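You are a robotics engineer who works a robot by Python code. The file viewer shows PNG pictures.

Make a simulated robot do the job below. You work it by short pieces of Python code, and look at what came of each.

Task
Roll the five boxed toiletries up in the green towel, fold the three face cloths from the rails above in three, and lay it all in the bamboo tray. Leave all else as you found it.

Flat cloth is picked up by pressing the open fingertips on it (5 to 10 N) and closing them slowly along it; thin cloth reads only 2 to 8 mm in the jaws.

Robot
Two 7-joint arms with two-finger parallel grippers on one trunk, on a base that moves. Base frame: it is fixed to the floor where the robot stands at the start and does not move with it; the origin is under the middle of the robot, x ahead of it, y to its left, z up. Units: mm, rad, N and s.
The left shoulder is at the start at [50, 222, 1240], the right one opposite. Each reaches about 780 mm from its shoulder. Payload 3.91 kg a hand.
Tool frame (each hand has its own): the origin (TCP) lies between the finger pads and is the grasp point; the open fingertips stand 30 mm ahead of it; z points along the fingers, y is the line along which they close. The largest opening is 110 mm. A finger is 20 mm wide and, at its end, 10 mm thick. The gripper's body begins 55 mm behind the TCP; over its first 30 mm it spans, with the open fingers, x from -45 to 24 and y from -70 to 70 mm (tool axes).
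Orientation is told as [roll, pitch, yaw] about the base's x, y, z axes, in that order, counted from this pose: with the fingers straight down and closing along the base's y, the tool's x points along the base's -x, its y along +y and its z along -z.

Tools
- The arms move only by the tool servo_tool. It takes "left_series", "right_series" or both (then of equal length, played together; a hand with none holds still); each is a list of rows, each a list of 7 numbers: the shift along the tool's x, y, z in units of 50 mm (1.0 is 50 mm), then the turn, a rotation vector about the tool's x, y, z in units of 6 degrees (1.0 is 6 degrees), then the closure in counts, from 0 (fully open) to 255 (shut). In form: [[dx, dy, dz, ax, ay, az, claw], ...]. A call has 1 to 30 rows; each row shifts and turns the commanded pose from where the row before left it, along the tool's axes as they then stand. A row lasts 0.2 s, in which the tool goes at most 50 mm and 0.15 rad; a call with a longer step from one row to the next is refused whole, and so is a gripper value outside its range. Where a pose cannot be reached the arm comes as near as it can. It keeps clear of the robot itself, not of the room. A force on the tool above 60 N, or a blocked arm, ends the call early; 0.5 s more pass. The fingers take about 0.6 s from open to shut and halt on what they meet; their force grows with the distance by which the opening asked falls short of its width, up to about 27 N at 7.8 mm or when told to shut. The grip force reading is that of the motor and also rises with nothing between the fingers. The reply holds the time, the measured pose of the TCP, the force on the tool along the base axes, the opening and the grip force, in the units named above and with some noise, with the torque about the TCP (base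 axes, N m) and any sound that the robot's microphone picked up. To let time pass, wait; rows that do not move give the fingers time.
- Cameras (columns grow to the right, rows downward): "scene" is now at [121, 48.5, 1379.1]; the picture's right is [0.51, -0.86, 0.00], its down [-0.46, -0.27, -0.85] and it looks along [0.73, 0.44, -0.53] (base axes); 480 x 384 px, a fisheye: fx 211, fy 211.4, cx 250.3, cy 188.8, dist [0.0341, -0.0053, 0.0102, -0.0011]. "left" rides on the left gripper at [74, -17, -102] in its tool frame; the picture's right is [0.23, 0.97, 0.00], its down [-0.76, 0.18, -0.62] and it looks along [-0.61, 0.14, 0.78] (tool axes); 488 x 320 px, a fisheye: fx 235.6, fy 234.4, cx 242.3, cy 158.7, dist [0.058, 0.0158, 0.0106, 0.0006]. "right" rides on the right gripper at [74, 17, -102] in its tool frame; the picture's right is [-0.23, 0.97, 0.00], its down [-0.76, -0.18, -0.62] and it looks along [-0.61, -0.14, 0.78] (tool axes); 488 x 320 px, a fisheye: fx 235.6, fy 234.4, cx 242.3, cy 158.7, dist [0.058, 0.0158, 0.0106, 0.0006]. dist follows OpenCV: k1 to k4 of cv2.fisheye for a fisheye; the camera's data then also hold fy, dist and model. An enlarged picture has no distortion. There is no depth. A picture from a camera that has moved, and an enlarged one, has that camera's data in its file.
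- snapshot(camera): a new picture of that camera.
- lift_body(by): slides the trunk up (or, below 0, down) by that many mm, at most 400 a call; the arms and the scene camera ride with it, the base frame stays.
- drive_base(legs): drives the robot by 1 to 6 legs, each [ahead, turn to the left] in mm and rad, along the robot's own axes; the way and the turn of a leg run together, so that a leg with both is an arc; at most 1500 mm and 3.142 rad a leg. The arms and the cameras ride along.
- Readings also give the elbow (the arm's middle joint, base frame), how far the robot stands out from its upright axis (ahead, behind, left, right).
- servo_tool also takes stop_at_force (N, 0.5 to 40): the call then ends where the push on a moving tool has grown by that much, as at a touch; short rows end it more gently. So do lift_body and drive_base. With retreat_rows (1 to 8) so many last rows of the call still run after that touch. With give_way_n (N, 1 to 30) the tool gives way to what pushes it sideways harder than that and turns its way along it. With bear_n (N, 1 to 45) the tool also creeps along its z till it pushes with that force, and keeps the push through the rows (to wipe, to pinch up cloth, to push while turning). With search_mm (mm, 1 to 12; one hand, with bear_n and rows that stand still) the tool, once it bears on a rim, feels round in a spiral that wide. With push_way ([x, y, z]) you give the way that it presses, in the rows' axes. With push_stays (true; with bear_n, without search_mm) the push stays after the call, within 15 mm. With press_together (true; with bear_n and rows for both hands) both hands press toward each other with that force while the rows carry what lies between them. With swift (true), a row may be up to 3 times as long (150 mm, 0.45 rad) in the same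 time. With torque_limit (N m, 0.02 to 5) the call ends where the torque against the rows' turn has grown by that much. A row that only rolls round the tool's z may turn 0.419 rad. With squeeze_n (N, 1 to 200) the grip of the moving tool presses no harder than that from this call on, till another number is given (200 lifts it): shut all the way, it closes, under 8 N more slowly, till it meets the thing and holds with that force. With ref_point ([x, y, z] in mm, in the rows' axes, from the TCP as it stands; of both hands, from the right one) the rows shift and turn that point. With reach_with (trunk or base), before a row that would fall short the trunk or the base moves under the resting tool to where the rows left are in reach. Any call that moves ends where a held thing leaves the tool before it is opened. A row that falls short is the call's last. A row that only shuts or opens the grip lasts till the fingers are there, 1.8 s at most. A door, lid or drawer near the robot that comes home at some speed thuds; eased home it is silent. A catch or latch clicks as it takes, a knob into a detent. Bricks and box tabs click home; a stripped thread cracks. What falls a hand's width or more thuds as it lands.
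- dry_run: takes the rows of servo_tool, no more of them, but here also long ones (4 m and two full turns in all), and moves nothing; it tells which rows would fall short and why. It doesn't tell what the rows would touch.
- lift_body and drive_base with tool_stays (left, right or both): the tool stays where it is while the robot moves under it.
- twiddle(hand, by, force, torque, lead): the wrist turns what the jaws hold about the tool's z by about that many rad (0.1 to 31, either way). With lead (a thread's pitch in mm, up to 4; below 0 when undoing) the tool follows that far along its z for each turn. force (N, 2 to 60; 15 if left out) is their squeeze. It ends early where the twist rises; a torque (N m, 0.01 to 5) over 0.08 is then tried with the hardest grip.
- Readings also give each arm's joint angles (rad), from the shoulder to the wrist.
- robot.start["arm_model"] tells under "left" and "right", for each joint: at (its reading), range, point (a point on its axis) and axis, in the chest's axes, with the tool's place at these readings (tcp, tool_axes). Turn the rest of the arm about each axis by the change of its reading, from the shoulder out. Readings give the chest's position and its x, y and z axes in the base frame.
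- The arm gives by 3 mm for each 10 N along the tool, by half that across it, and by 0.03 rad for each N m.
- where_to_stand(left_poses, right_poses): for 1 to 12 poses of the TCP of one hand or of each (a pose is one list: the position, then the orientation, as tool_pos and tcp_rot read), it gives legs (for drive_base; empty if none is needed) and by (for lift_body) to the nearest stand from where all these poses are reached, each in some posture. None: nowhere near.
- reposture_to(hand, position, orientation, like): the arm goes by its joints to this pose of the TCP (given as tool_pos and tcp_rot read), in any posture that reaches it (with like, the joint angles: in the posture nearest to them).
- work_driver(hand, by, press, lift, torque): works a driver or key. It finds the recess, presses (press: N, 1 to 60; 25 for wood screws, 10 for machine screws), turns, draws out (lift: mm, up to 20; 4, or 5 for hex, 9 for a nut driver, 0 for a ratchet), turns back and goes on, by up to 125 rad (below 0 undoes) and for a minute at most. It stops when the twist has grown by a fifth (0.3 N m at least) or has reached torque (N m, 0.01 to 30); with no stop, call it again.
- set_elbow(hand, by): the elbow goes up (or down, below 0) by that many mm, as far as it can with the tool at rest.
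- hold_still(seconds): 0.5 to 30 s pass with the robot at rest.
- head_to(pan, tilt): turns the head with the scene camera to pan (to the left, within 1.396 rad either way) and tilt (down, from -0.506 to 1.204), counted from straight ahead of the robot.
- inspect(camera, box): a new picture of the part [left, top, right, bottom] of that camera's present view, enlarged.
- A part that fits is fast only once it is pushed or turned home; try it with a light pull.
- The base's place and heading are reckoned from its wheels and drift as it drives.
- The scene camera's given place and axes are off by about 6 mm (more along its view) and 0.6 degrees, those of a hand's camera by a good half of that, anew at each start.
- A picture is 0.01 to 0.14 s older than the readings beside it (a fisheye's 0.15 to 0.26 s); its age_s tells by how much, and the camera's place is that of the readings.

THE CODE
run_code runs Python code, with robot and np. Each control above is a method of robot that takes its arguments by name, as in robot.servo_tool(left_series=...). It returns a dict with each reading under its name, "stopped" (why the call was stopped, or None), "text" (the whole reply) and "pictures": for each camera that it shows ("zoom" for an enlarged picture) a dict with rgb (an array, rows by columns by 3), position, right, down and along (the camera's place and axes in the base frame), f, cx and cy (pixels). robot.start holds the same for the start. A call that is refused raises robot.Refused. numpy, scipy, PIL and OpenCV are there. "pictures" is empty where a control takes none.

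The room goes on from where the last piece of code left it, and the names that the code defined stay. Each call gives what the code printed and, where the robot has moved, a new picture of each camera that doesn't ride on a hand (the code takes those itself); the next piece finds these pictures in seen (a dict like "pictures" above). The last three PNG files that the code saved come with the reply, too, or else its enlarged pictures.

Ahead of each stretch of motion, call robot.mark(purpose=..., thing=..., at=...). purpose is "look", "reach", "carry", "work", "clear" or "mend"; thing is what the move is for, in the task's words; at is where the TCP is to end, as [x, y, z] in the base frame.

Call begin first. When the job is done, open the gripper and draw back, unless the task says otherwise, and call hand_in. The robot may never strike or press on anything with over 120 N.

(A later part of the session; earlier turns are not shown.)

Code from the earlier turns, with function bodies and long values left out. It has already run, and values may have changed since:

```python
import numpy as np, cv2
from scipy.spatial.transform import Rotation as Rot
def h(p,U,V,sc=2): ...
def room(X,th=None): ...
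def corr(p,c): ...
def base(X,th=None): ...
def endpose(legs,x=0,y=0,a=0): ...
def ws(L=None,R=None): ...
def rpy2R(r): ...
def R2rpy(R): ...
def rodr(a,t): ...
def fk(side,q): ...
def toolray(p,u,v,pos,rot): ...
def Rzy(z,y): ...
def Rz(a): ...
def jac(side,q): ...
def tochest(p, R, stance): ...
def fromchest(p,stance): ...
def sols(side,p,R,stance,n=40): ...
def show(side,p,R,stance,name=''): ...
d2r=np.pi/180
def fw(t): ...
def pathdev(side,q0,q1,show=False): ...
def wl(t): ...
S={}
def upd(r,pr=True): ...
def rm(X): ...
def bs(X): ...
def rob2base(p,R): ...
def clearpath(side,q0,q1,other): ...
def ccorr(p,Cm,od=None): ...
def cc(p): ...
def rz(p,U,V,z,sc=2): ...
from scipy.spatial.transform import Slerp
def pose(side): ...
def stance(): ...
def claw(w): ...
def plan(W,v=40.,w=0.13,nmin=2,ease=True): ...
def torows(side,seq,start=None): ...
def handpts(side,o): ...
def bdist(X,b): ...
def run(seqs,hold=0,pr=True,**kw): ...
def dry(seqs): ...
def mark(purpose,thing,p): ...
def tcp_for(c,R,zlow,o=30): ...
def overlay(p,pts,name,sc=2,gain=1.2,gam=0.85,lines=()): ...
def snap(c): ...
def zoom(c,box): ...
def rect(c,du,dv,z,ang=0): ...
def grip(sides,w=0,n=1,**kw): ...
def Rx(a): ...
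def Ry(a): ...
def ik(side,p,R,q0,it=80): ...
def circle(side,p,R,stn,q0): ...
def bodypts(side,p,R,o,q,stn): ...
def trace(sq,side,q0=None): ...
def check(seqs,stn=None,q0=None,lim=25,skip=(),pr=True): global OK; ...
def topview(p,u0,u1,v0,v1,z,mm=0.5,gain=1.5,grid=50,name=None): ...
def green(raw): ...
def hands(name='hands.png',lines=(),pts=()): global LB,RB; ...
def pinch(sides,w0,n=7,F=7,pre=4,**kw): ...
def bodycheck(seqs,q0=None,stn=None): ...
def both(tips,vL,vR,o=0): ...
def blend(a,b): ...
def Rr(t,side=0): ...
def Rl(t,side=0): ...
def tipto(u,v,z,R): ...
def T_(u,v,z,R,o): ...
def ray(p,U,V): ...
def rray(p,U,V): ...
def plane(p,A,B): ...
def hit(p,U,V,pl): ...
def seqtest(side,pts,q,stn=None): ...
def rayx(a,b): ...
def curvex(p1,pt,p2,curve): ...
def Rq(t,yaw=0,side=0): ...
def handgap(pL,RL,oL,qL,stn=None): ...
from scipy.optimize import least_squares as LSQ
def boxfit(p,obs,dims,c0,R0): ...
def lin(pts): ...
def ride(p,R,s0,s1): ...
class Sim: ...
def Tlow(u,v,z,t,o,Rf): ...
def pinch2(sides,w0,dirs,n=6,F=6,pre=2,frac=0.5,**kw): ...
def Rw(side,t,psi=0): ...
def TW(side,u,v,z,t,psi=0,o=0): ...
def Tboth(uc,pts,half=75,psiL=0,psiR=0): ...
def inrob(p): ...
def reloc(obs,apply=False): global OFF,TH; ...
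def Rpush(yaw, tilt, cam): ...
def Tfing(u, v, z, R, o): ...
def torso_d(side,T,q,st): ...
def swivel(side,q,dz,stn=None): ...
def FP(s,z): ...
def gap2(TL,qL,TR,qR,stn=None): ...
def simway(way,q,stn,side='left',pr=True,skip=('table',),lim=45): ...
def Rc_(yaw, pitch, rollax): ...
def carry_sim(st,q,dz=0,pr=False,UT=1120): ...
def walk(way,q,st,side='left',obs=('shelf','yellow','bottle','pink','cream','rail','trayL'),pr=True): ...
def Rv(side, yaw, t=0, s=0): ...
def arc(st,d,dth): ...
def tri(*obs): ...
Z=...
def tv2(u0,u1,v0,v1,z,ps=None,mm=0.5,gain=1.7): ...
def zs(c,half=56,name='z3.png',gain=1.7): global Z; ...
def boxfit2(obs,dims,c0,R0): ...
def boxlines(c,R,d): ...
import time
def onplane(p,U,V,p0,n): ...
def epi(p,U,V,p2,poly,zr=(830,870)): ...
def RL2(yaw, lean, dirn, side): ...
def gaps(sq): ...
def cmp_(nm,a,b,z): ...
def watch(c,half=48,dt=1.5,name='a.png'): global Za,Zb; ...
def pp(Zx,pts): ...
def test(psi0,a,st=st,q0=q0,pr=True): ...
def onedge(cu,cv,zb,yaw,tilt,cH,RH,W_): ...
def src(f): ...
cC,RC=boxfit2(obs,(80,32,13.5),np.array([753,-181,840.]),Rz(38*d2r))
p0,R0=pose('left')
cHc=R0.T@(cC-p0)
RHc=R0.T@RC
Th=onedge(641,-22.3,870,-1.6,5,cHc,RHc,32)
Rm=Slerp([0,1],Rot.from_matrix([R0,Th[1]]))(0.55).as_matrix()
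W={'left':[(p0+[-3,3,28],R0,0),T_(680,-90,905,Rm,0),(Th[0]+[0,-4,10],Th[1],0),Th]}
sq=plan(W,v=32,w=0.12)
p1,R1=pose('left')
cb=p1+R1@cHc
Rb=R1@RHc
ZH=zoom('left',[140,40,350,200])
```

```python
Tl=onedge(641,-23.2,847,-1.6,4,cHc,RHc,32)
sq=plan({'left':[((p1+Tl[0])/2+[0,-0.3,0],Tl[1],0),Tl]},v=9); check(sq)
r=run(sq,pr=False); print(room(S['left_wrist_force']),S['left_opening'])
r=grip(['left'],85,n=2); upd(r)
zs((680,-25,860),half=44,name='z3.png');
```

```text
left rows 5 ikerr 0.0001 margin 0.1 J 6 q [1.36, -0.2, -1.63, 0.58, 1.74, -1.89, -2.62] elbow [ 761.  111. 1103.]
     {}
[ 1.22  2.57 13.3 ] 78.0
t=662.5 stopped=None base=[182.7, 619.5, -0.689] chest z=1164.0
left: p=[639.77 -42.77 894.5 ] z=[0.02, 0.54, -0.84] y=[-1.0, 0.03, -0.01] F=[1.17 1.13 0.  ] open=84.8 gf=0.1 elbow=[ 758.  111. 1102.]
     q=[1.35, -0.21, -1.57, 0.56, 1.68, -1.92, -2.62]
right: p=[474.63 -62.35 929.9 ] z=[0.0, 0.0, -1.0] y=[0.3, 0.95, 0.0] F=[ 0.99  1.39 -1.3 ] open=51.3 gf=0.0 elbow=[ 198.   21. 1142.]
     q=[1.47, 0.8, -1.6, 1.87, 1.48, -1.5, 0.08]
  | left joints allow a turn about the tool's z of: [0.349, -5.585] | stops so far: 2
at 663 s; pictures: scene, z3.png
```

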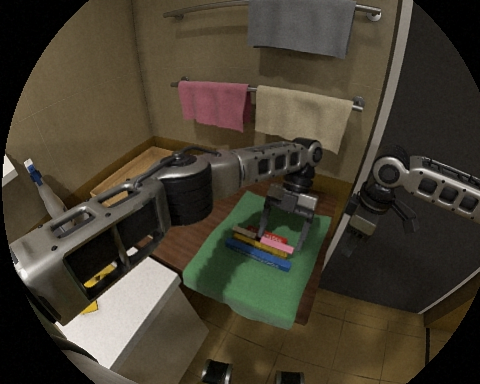

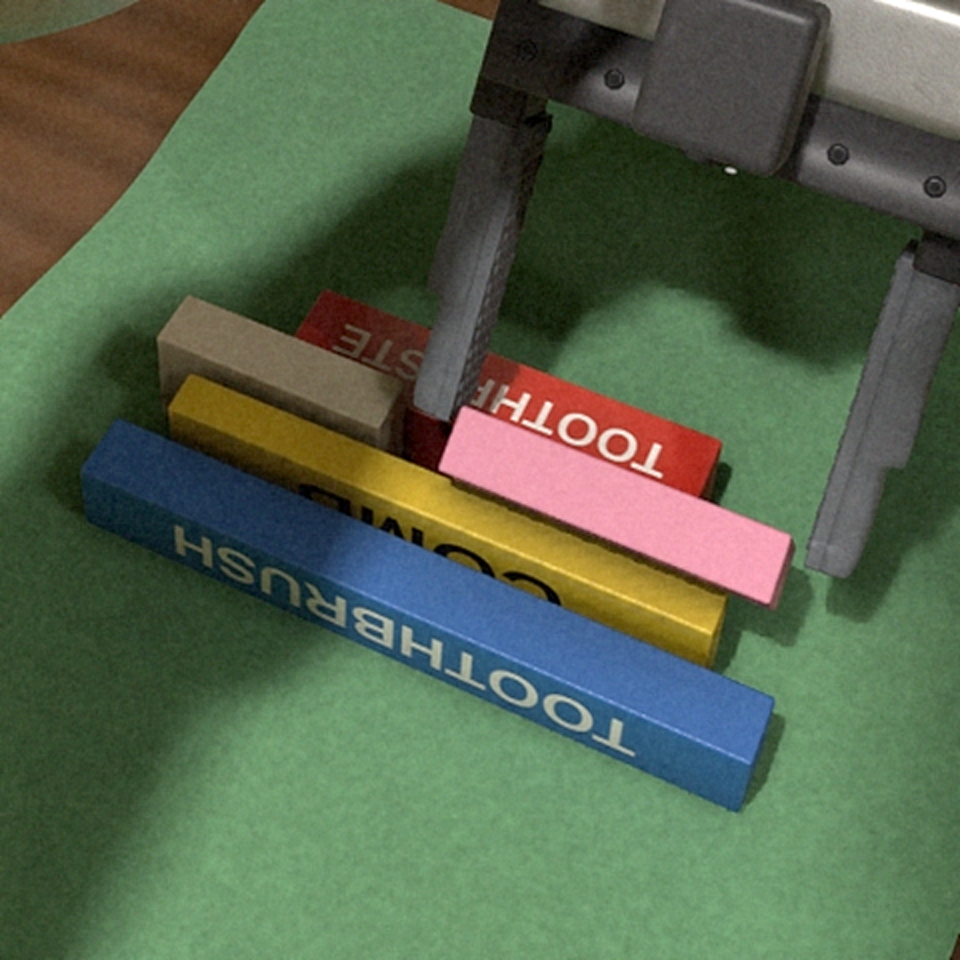

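```python
ZH=zoom('left',[140,40,350,200]); overlay(ZH,[],'zh.png',gain=1.8)
ZR=zoom('right',[270,110,420,230]); overlay(ZR,[],'zr.png',gain=1.8)
zs((650,-25,860),half=26,name='z3.png');
```

```text
at 663 s; pictures: zh.png, zr.png, z3.png
```

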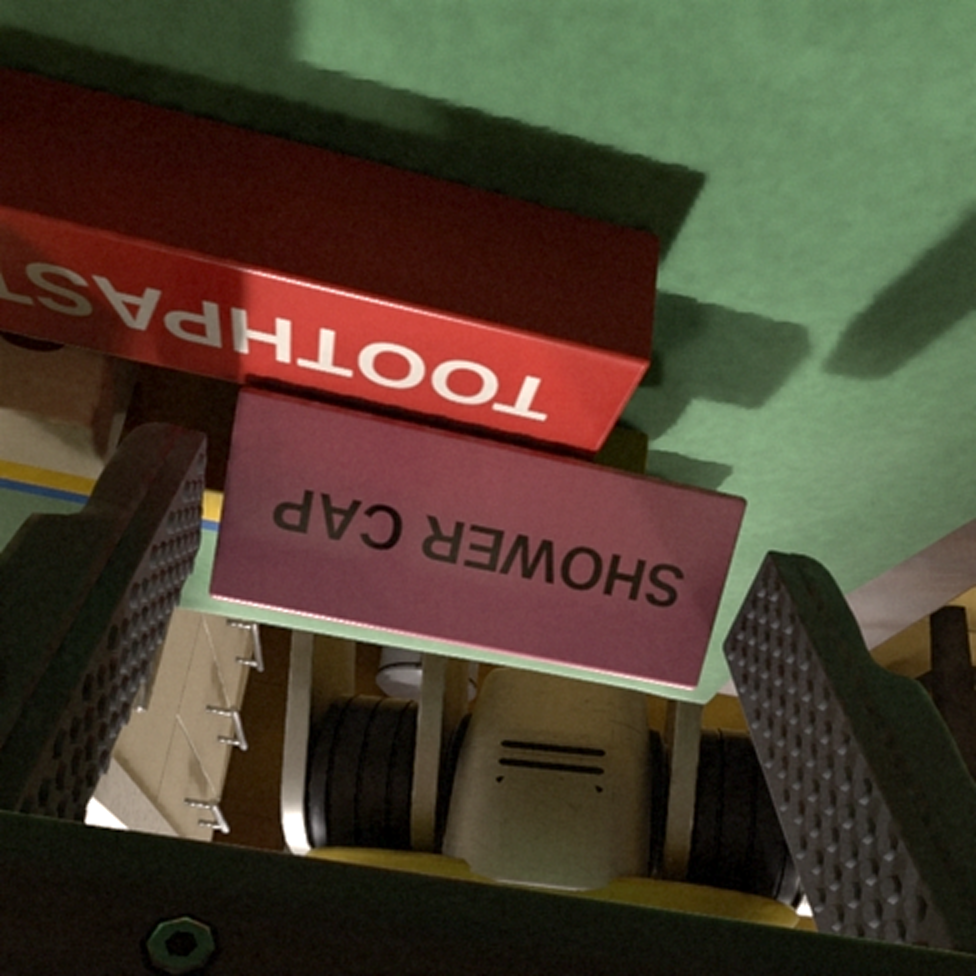

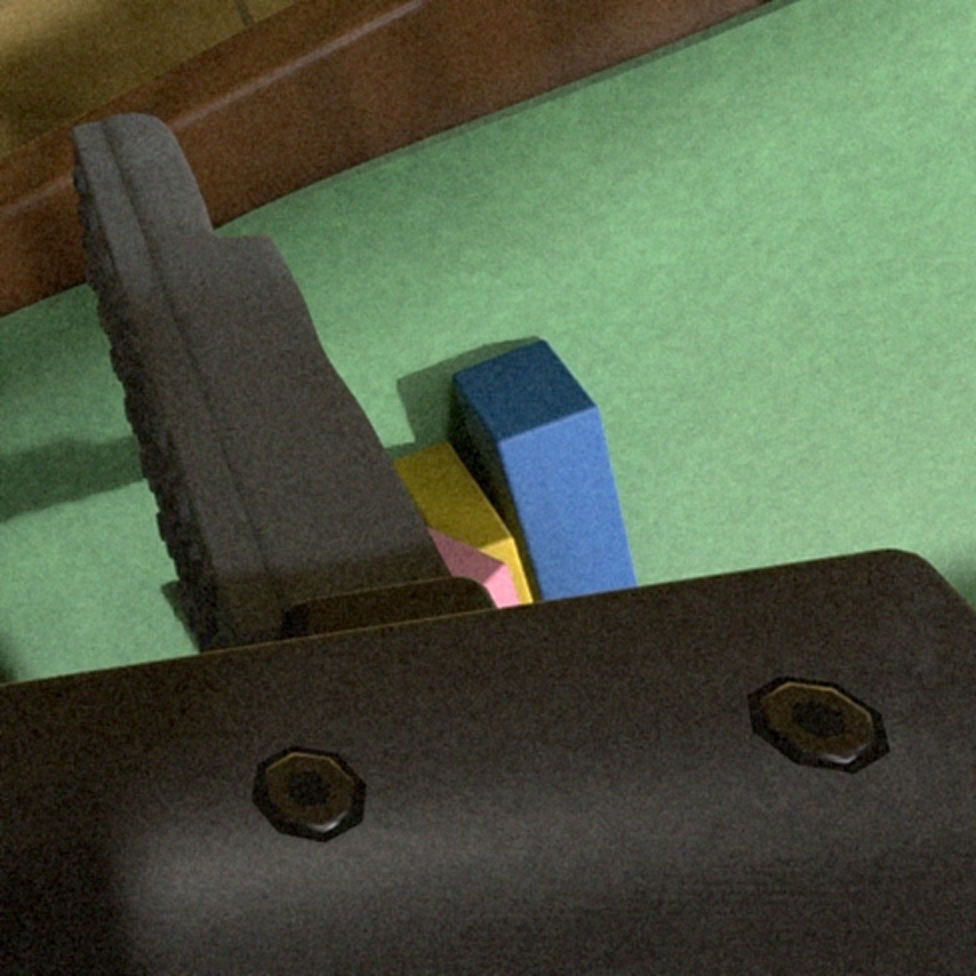

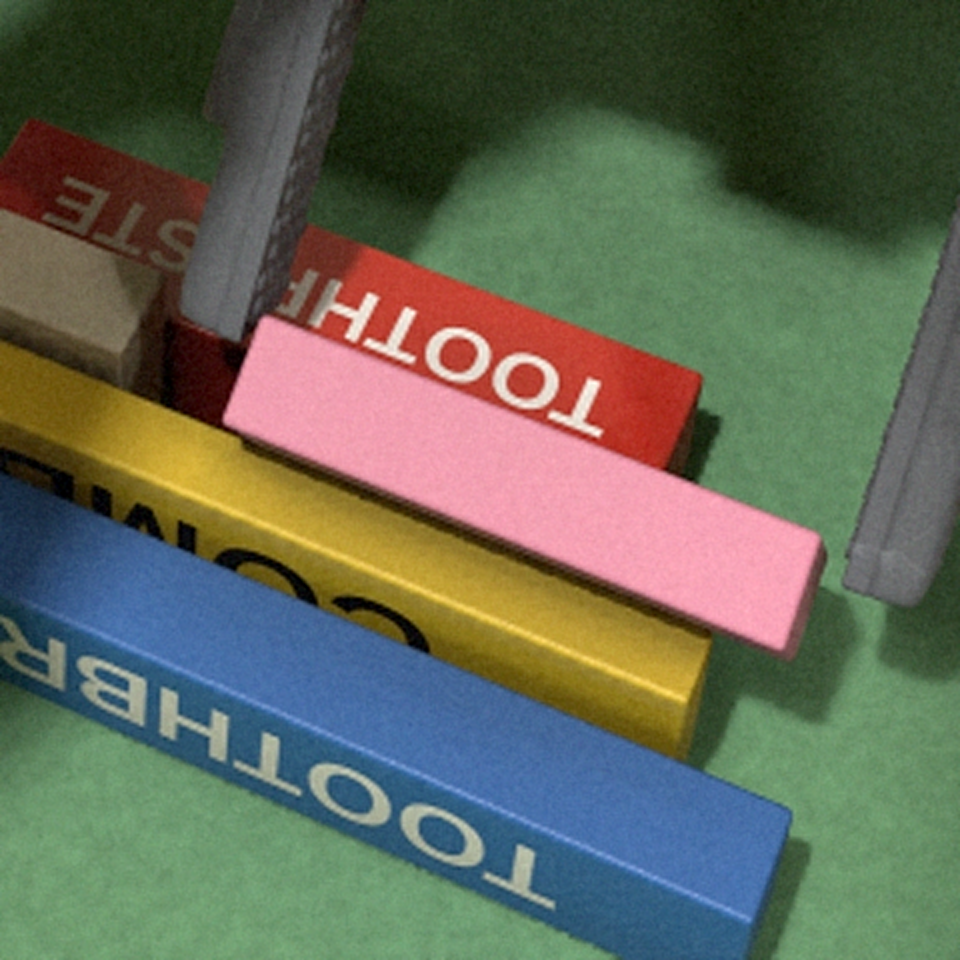

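```python
obs=[((1,-1,1),ZH,242,389),((-1,-1,1),ZH,748,498),((-1,1,1),ZH,697,689),((1,1,1),ZH,209,595)]
c2,R2=boxfit2(obs,(80,32,13.5),cb-[0,0,20],Rb)
obs2=obs+[((1,1,1),Z,264,313),((-1,1,1),Z,820,535),((-1,1,-1),Z,784,659),((1,1,-1),Z,221,422)]
c3,R3=boxfit2(obs2,(80,32,13.5),cb-[0,0,20],Rb)
for c_,R_ in((c2,R2),(c3,R3)):
    for a in(1,-1): print([(c_+R_@(np.array([a,b,e])*[40,16,6.75])).round(1).tolist() for b in(-1,1) for e in(-1,1)])
print('tp far r',rz(ZH,650,362,854.5).round(1),'near r',rz(ZH,600,452,854.5).round(1),'far bottom',rz(ZH,659,235,833).round(1),'near left',rz(ZH,0,331,854.5).round(1))
print('comb',rz(Z,690,702,862).round(1),rz(Z,712,633,862).round(1),rz(Z,0,345,862).round(1),'tb',rz(Z,791,812,854).round(1),rz(Z,751,921,854).round(1))
print(tri((ZH,650,362),(Z,702,375)))
```

```text
c [639.  -19.8 866.3] yaw/pitch/roll [ 0.2  0.7 58.2] res 0.2
c [639.9 -20.7 866.8] yaw/pitch/roll [-2.  -0.  56.9] res 1.5
[[678.8, -22.3, 848.7], [678.9, -33.8, 855.8], [679.1, -5.5, 875.8], [679.2, -16.9, 883.0]]
[[598.8, -22.6, 849.6], [598.9, -34.1, 856.8], [599.1, -5.7, 876.8], [599.2, -17.2, 883.9]]
[[679.8, -25.1, 849.7], [679.4, -36.4, 857.1], [680.4, -7.7, 876.5], [680.0, -19.0, 883.9]]
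[[599.9, -22.4, 849.6], [599.5, -33.7, 857.0], [600.4, -4.9, 876.4], [600.0, -16.2, 883.8]]
tp far r [623.3 -57.4 854.5] near r [623.5 -34.6 854.5] far bottom [623.6 -57.5 833. ] near left [714.4 -33.6 854.5]
comb [611.4  -1.3 862. ] [611.7 -12.5 862. ] [718.6 -15.1 862. ] tb [595.2   3.6 854. ] [595.9  20.5 854. ]
(array([624.5, -58. , 855.1]), np.float64(1.1))
at 663 s; pictures: none, as the robot has not moved
```

```python
def fitd(obs,x0,R0):
    rs=[rray(p,U,V) for s,p,U,V in obs]
    def f(x):
        R=Rot.from_rotvec(x[3:6]).as_matrix()@R0; o=[]
        for (s,p,*_),(a,d) in zip(obs,rs):
            off=np.array([x[8],x[9],0]) if p is Z else 0
            X=x[:3]+off+R@(np.array(s)*np.array([80,x[6],x[7]])/2)-a; o+=list(X-(X@d)*d)
        return o
    r=LSQ(f,x0); R=Rot.from_rotvec(r.x[3:6]).as_matrix()@R0
    print(r.x.round(1),Rot.from_matrix(R).as_euler('ZYX',degrees=True).round(1),np.abs(r.fun).max().round(1)); return r.x,R
x,R4=fitd(obs2,np.r_[c3,0,0,0,32,14,0,0],R3)
c4=x[:3]
for a in(1,-1): print([(c4+R4@(np.array([a,b,e])*[40,x[6]/2,x[7]/2])).round(1).tolist() for b in(-1,1) for e in(-1,1)])
print('scene tp',rz(Z,702,375,854.5).round(1),rz(Z,667,466,854.5).round(1),rz(Z,170,314,854.5).round(1),rz(Z,28,120,854.5).round(1))
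print('hand tp far', rz(ZH,0,203,854.5).round(1), 'comb far top',rz(ZH,0,463,862).round(1),rz(ZH,215,490,862).round(1),'comb far bottom',rz(ZH,647,431,833).round(1))
```

```text
[638.9 -19.3 865.9   0.   -0.    0.   31.6  16.1   2.2  -1.6] [-1.8 -0.3 58.1] 0.5
[[679.0, -22.1, 848.5], [678.5, -35.8, 857.0], [679.3, -5.4, 875.3], [678.9, -19.1, 883.8]]
[[599.0, -19.5, 848.0], [598.5, -33.2, 856.5], [599.4, -2.8, 874.8], [598.9, -16.5, 883.3]]
scene tp [625.6 -58.2 854.5] [625.7 -41.  854.5] [700.5 -35.7 854.5] [735.1 -60.6 854.5]
hand tp far [706.6 -60.2 854.5] comb far top [720.2  -6.5 862. ] [683.5 -11.9 862. ] comb far bottom [609.9 -12.4 833. ]
at 663 s; pictures: none, as the robot has not moved
```

```python
p1,R1=pose('left'); tip1=p1+30*R1[:,2]; print(tip1)
Rg=RL2(-1.8-180,8,-1.8-90,'left'); print(Rg.round(2))
Rm=Slerp([0,1],Rot.from_matrix([R1,Rg]))(0.5).as_matrix()
sq=plan({'left':[T_(640.3,-22,870.5,Rm,88),T_(640.3,-18.5,868,Rg,88)]},v=20,w=0.12); check(sq)
mark('mend','cap box',tipto(640.3,-18.5,868,Rg))
r=run(sq,pr=False); time.sleep(0.3)
ZH=zoom('left',[140,40,350,200]); overlay(ZH,[],'zh.png',gain=1.8,lines=boxlines(c4,R4,(80,31.6,16)))
zs((650,-25,860),half=30,name='z3.png'); upd(r);
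```

```text
[640.46 -26.55 869.28]
[[-0.03 -1.   -0.  ]
 [-0.99  0.03 -0.14]
 [ 0.14 -0.   -0.99]]
left rows 8 ikerr 0.0001 margin 0.14 J 6 q [1.42, 0.28, -1.65, 1.7, 1.28, -1.41, -1.98] elbow [ 898.  140. 1118.]
     {}
t=664.6 stopped=None base=[182.7, 619.5, -0.689] chest z=1163.8
left: p=[640.48 -14.19 894.  ] z=[-0.01, -0.14, -0.99] y=[-1.0, 0.03, 0.0] F=[-1.41  0.26  2.2 ] open=87.8 gf=0.1 elbow=[ 898.  144. 1107.]
     q=[1.38, 0.28, -1.62, 1.7, 1.24, -1.44, -2.0]
right: p=[474.53 -62.15 930.  ] z=[0.01, 0.0, -1.0] y=[0.3, 0.95, 0.0] F=[ 1.3   0.79 -1.7 ] open=51.3 gf=0.1 elbow=[ 198.   21. 1142.]
     q=[1.47, 0.8, -1.6, 1.87, 1.48, -1.5, 0.08]
  | left joints allow a turn about the tool's z of: [1.047, -5.411] | stops so far: 2
at 665 s; pictures: scene, zh.png, z3.png
```

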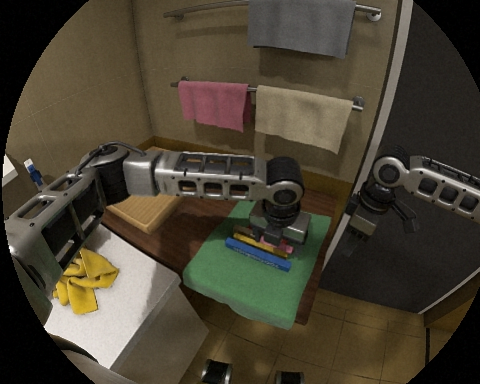

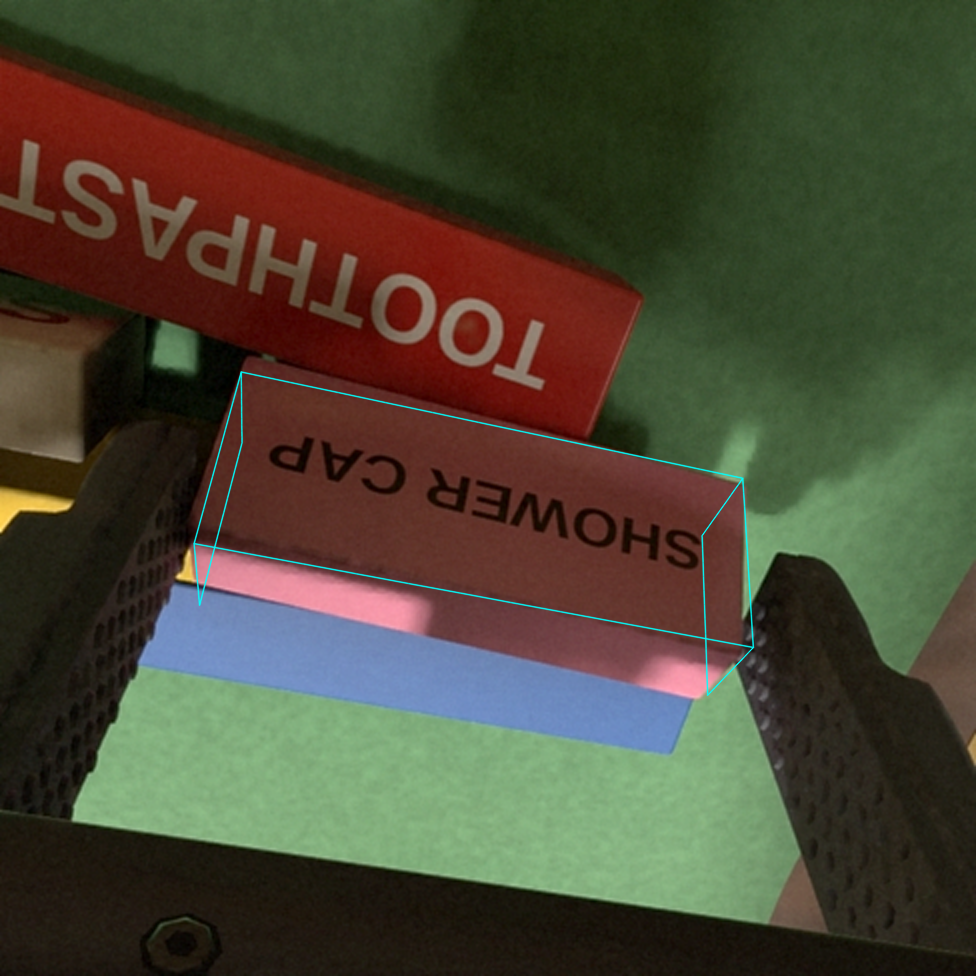

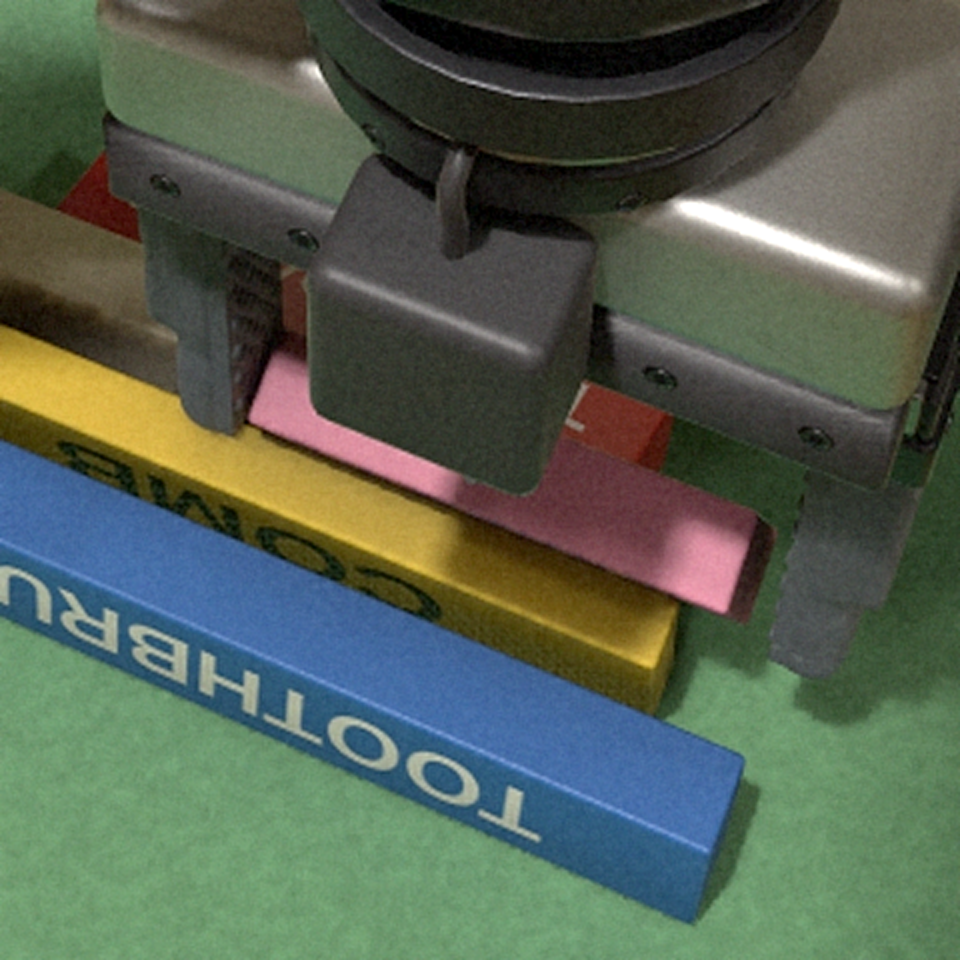

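```python
for n,U,V,z in[('tp far r',642,297,854.5),('far l',0,60,854.5),('near r',590,438,854.5),('near l',0,272,854.5),('soap far',80,350,867),('soap near',84,461,867),('tb',671,754,854)]: print(n,rz(ZH,U,V,z).round(1))
obs=[((1,-1,1),ZH,247,355),((-1,-1,1),ZH,745,478),((-1,1,1),ZH,741,656),((-1,1,-1),ZH,703,699),((-1,1,1),Z,756,513),((-1,1,-1),Z,727,615),((1,1,-1),Z,247,421)]
x,R5=fitd(obs,np.r_[c4,0,0,0,32,16,2,-1.6],R4)
ZH2=zoom('left',[60,20,350,240]); overlay(ZH2,[],'zh.png',gain=2.0); print(robot.snapshot(camera='left')['text'][:60])
```

```text
tp far r [621.6 -56.5 854.5]
far l [712.1 -69.3 854.5]
near r [624.  -34.6 854.5]
near l [713.6 -42.9 854.5]
soap far [698.6 -37.3 867. ]
soap near [698.3 -21.5 867. ]
tb [593.3  22.6 854. ]
[639.4 -20.1 864.9  -0.    0.1  -0.   32.7  15.3   2.7  -2.2] [-2.9  2.6 56.1] 0.4
taken
at 665 s; pictures: zh.png
```

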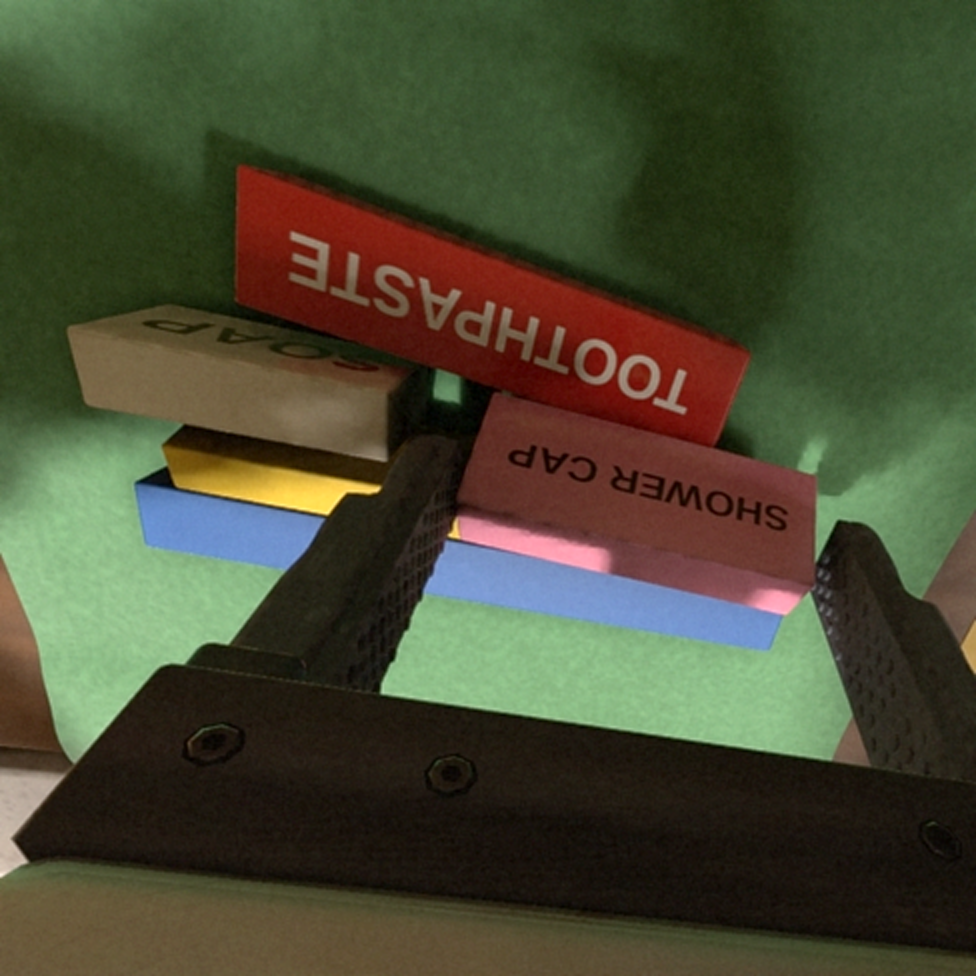

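```python
r=grip(['left'],0,n=1,squeeze_n=15); time.sleep(0.3); print(S['left_opening'],pose('left')[0],room(S['left_wrist_force']))
ZH=zoom('left',[140,40,350,200]); overlay(ZH,[],'zh.png',gain=2.0)
zs((650,-25,860),half=30,name='z3.png');
```

```text
78.6 [640.56 -14.24 893.8 ] [-1.53 -0.26  3.3 ]
at 666 s; pictures: scene, zh.png, z3.png
```

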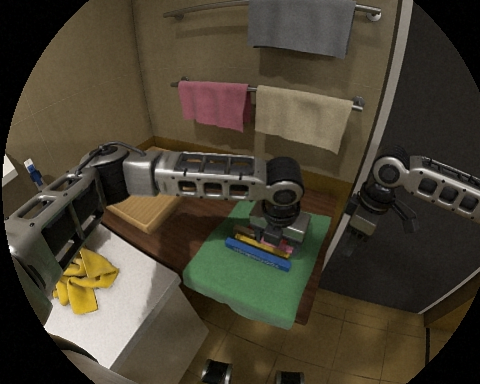

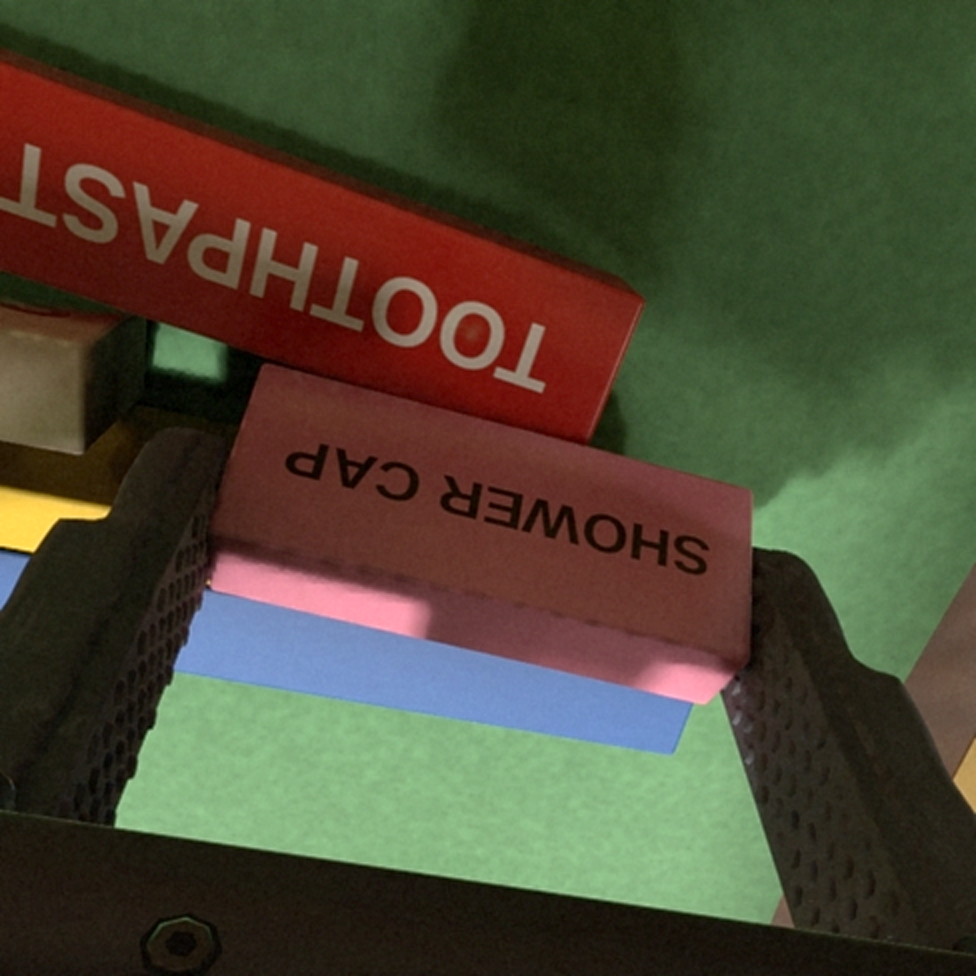

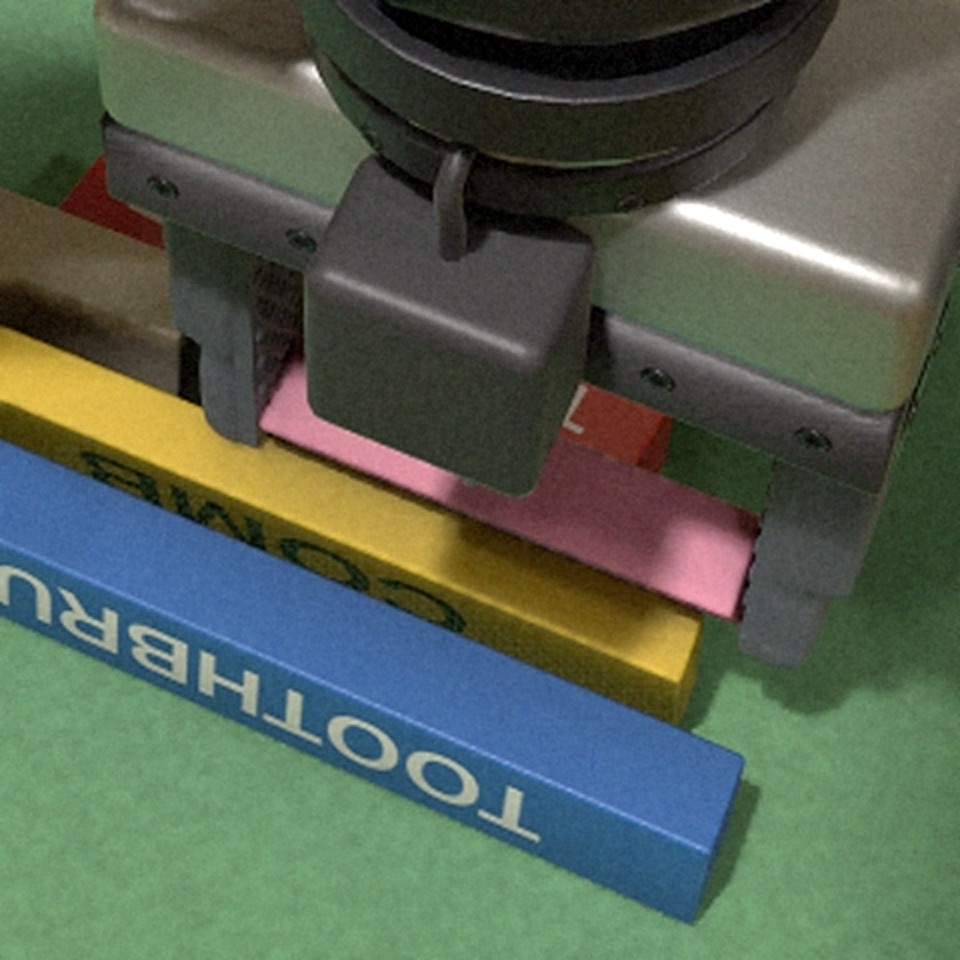

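```python
obs=[((1,-1,1),ZH,263,362),((-1,-1,1),ZH,753,491),((-1,1,1),ZH,748,662),((-1,1,-1),ZH,708,704),((1,1,-1),ZH,210,587),((-1,1,-1),Z,736,620),((1,1,-1),Z,261,429)]
rs=[rray(p,U,V) for s,p,U,V in obs]
def f(x):
    R=Rot.from_rotvec(x[3:6]).as_matrix()@R4; o=[]
    for (s,p,*_),(a,d) in zip(obs,rs):
        off=np.array([2.2,-1.8,0]) if p is Z else 0
        X=x[:3]+off+R@(np.array(s)*np.array([80,32,15.8])/2)-a; o+=list(X-(X@d)*d)
    return o
r_=LSQ(f,np.r_[c4,0,0,0]); c5=r_.x[:3]; R5=Rot.from_rotvec(r_.x[3:]).as_matrix()@R4; print(c5.round(1),Rot.from_matrix(R5).as_euler('ZYX',degrees=True).round(1),np.abs(r_.fun).max())
for a in(1,-1): print([(c5+R5@(np.array([a,b,e])*[40,16,7.9])).round(1).tolist() for b in(-1,1) for e in(-1,1)])
print('comb scene',rz(Z,700,616,862).round(1),rz(Z,683,679,862).round(1),rz(Z,0,327,862).round(1),rz(Z,0,397,862).round(1))
p1,R1=pose('left'); cHc=R1.T@(c5-p1); RHc=R1.T@R5; print(cHc.round(1),RHc.round(2))
def boxT(v,z,tilt,yaw=-2.2,u=638.8):
    Rb=Rz(yaw*d2r)@Rx((90-tilt)*d2r); Rt=Rb@RHc.T; return (np.array([u,v,z])-Rt@cHc,Rt,0)
t0=90-Rot.from_matrix(R5).as_euler('ZYX',degrees=True)[2]
wp=[boxT(c5[1]+1,c5[2]+5,t0),boxT(-20.5,871,t0/2),boxT(-21.8,868,3),boxT(-22,863,2)]
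sq=plan({'left':wp},v=8,w=0.08); check(sq)
for p,R,o in sq['left']:
    c=p+R@cHc; Rb=R@RHc; t=p+30*R[:,2]
    print([(c+Rb@(np.array([0,b,e])*[40,16,7.9]))[1:].round(1).tolist() for b in(-1,1) for e in(-1,1)],'tips',(t+10*R[:,0])[1:].round(1),(t-10*R[:,0])[1:].round(1))
```

```text
[637.5 -19.3 864.5] [-3.7  3.6 58.7] 0.5815306602529651
[[676.2, -23.3, 844.2], [675.8, -36.9, 852.4], [678.9, -6.9, 871.5], [678.6, -20.4, 879.7]]
[[596.5, -18.2, 849.2], [596.1, -31.8, 857.4], [599.2, -1.8, 876.5], [598.9, -15.3, 884.7]]
comb scene [607.7 -12.  862. ] [607.   -0.4 862. ] [730.6 -16.1 862. ] [724.4  -3.3 862. ]
[ 1.   2.8 29.8] [[ 0.02 -0.39  0.92]
 [-1.   -0.07 -0.01]
 [ 0.06 -0.92 -0.39]]
left rows 10 ikerr 0.0001 margin 0.24 J 6 q [1.37, -0.02, -1.59, 1.03, 1.61, -1.77, -2.37] elbow [ 814.  115. 1104.]
     {}
[[-20.1, 849.7], [-33.6, 857.9], [-3.6, 877.1], [-17.1, 885.3]] tips [-27.6 868.6] [ -7.8 865.8]
[[-18.8, 851.9], [-32.5, 859.7], [-2.9, 879.7], [-16.7, 887.5]] tips [-26.7 870.7] [ -6.8 868.4]
[[-17.4, 852.4], [-31.7, 859.2], [-3.6, 881.3], [-17.9, 888.1]] tips [-26.7 870.6] [ -6.7 869.7]
[[-17.4, 852.9], [-32.1, 858.6], [-5.7, 882.7], [-20.4, 888.4]] tips [-27.9 870.3] [ -8.  870.9]
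[[-17.4, 853.3], [-32.5, 858.0], [-8.0, 883.9], [-23.1, 888.5]] tips [-29.2 869.9] [ -9.3 872. ]
[[-16.8, 853.6], [-32.2, 857.1], [-9.6, 884.8], [-25.0, 888.3]] tips [-29.8 869.3] [-10.1 872.8]
[[-16.4, 853.2], [-32.0, 855.6], [-11.5, 884.8], [-27.1, 887.3]] tips [-30.5 868. ] [-11.1 872.9]
[[-15.4, 852.2], [-31.1, 853.4], [-12.8, 884.1], [-28.6, 885.3]] tips [-30.6 865.9] [-11.6 872.2]
[[-14.8, 849.6], [-30.5, 850.3], [-13.4, 881.6], [-29.1, 882.3]] tips [-30.4 862.7] [-11.7 869.8]
[[-14.7, 846.7], [-30.4, 847.3], [-13.6, 878.7], [-29.3, 879.3]] tips [-30.4 859.7] [-11.8 866.9]
at 666 s; pictures: none, as the robot has not moved
```

```python
mark('mend','cap box',wp[-1][0])
r=run(sq); time.sleep(0.3)
ZH=zoom('left',[140,40,350,200]); overlay(ZH,[],'zh.png',gain=2.0)
zs((670,-25,860),half=36,name='z3.png');
```

```text
t=668.4 stopped=None base=[182.7, 619.5, -0.689] chest z=1163.8
left: p=[638.85 -31.31 893.4 ] z=[0.07, 0.36, -0.93] y=[-1.0, 0.04, -0.06] F=[ 0.77  2.64 10.3 ] open=78.3 gf=13.8 elbow=[ 814.  116. 1103.]
     q=[1.36, -0.02, -1.57, 1.03, 1.6, -1.78, -2.37]
right: p=[474.54 -61.79 929.9 ] z=[0.01, 0.0, -1.0] y=[0.3, 0.95, 0.0] F=[ 1.5  0.9 -2. ] open=51.3 gf=0.0 elbow=[ 198.   21. 1142.]
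     q=[1.47, 0.8, -1.6, 1.87, 1.48, -1.5, 0.08]
  | left joints allow a turn about the tool's z of: [0.524, -5.411] | stops so far: 2
   err {'left': [-0.5, 0.5, 2.2]}
at 668 s; pictures: scene, zh.png, z3.png
```

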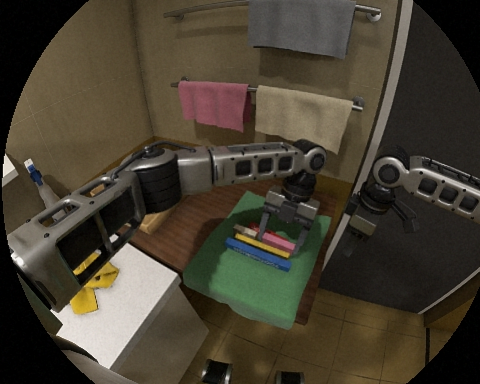

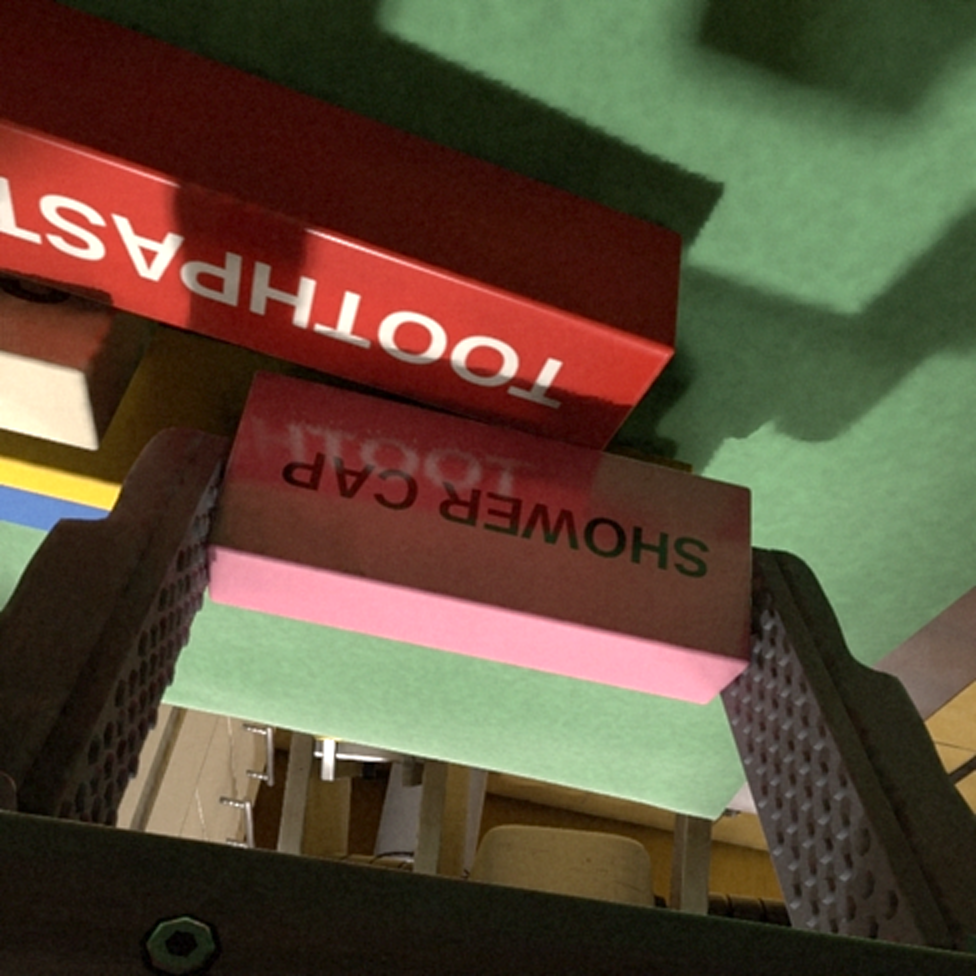

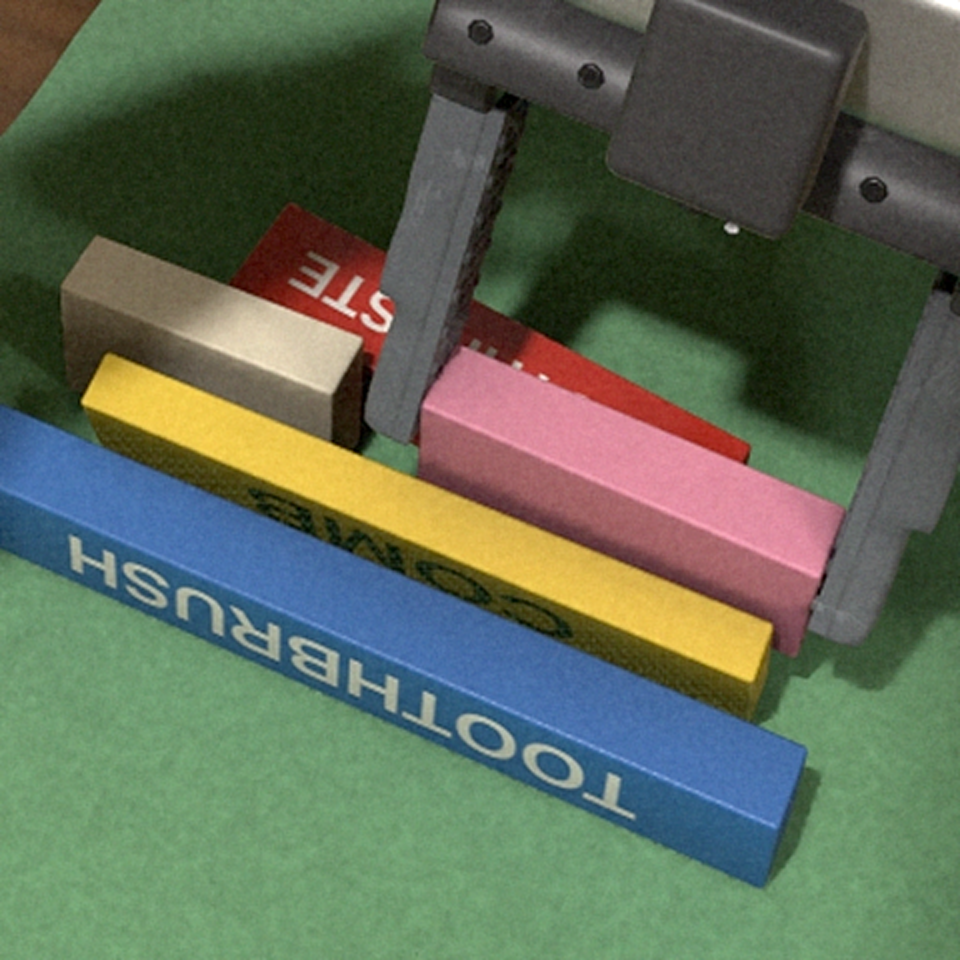

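```python
print('cap near top',tri((ZH,708,703),(Z,823,573)),tri((ZH,211,601),(Z,422,401)))
print('cap far top',tri((ZH,748,660),(Z,845,510)),tri((ZH,208,547),(Z,459,347)))
print('tp far top',tri((ZH,673,352),(Z,750,445)))
print('soap',tri((ZH,97,449),(Z,333,393)),tri((ZH,87,372),(Z,363,338)))
for z in(860,862,865): print('comb',z,rz(Z,772,622,z).round(1),rz(Z,754,683,z).round(1),rz(Z,110,354,z).round(1),rz(ZH,0,456,z).round(1),rz(ZH,118,483,z).round(1),rz(ZH,0,478,z).round(1))
print('tp near',rz(ZH,605,449,854.5).round(1),rz(ZH,0,272,854.5).round(1),'bottom',rz(ZH,682,236,833).round(1))
p2,R2=pose('left'); c=p2+R2@cHc; Rb=R2@RHc
for a in(1,-1): print([(c+Rb@(np.array([a,b,e])*[40,16,7.9])).round(1).tolist() for b in(-1,1) for e in(-1,1)])
```

```text
cap near top (array([600.2, -13.7, 882. ]), np.float64(0.6)) (array([678.3, -16.1, 884.7]), np.float64(1.3))
cap far top (array([599.9, -28. , 882.7]), np.float64(0.7)) (array([677. , -30.5, 885.5]), np.float64(0.7))
tp far top (array([622. , -55. , 855.8]), np.float64(0.9))
soap (array([699.7, -23.2, 867.1]), np.float64(0.9)) (array([699.1, -38.2, 866.9]), np.float64(1.4))
comb 860 [607.5 -14.9 860. ] [607.   -1.2 860. ] [747.9 -18.5 860. ] [719.7  -7.8 860. ] [700.2  -7.6 860. ] [721.1  -1.9 860. ]
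comb 862 [607.4 -13.5 862. ] [606.9   0.1 862. ] [747.1 -17.1 862. ] [718.2 -10.3 862. ] [699.2 -10.1 862. ] [719.7  -4.6 862. ]
comb 865 [607.3 -11.5 865. ] [606.8   2.  865. ] [746. -15. 865.] [716.1 -14.1 865. ] [697.6 -13.9 865. ] [717.5  -8.6 865. ]
tp near [624.4 -34.4 854.5] [713.6 -41.  854.5] bottom [621.2 -57.  833. ]
[[678.3, -15.5, 848.7], [677.8, -31.3, 849.2], [678.5, -14.4, 880.7], [678.0, -30.2, 881.2]]
[[598.3, -12.9, 849.1], [597.8, -28.6, 849.6], [598.5, -11.7, 881.0], [598.0, -27.5, 881.6]]
at 668 s; pictures: none, as the robot has not moved
```

```python
p2,R2=pose('left')
# commanded pose lies about 2.2 mm below the measured one
sq={'left':[(p2+[0,0.5,4],R2,0),(p2+[0,2.4,7],R2,0),(p2+[0,3.6,7],R2,0),(p2+[0,3.6,5],R2,0),(p2+[0,3.6,2],R2,0),(p2+[0,3.6,0],R2,0)]}
r=run(sq,hold=1); time.sleep(0.3)
ZH=zoom('left',[140,40,350,200]); overlay(ZH,[],'zh.png',gain=2.0)
zs((670,-25,860),half=36,name='z3.png');
```

```text
t=669.8 stopped=None base=[182.7, 619.5, -0.689] chest z=1163.7
left: p=[639.76 -28.65 889.5 ] z=[0.07, 0.35, -0.93] y=[-1.0, 0.04, -0.06] F=[-0.01  0.5   3.  ] open=78.3 gf=13.7 elbow=[ 818.  117. 1100.]
     q=[1.35, -0.0, -1.57, 1.05, 1.59, -1.77, -2.35]
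right: p=[474.63 -62.35 929.9 ] z=[0.0, 0.0, -1.0] y=[0.3, 0.95, 0.0] F=[ 1.5  0.9 -1.7] open=51.3 gf=0.0 elbow=[ 198.   21. 1142.]
     q=[1.47, 0.8, -1.6, 1.87, 1.48, -1.5, 0.08]
  | left joints allow a turn about the tool's z of: [0.524, -5.411] | stops so far: 2
   err {'left': [0.9, -0.9, -3.9]}
at 670 s; pictures: scene, zh.png, z3.png
```

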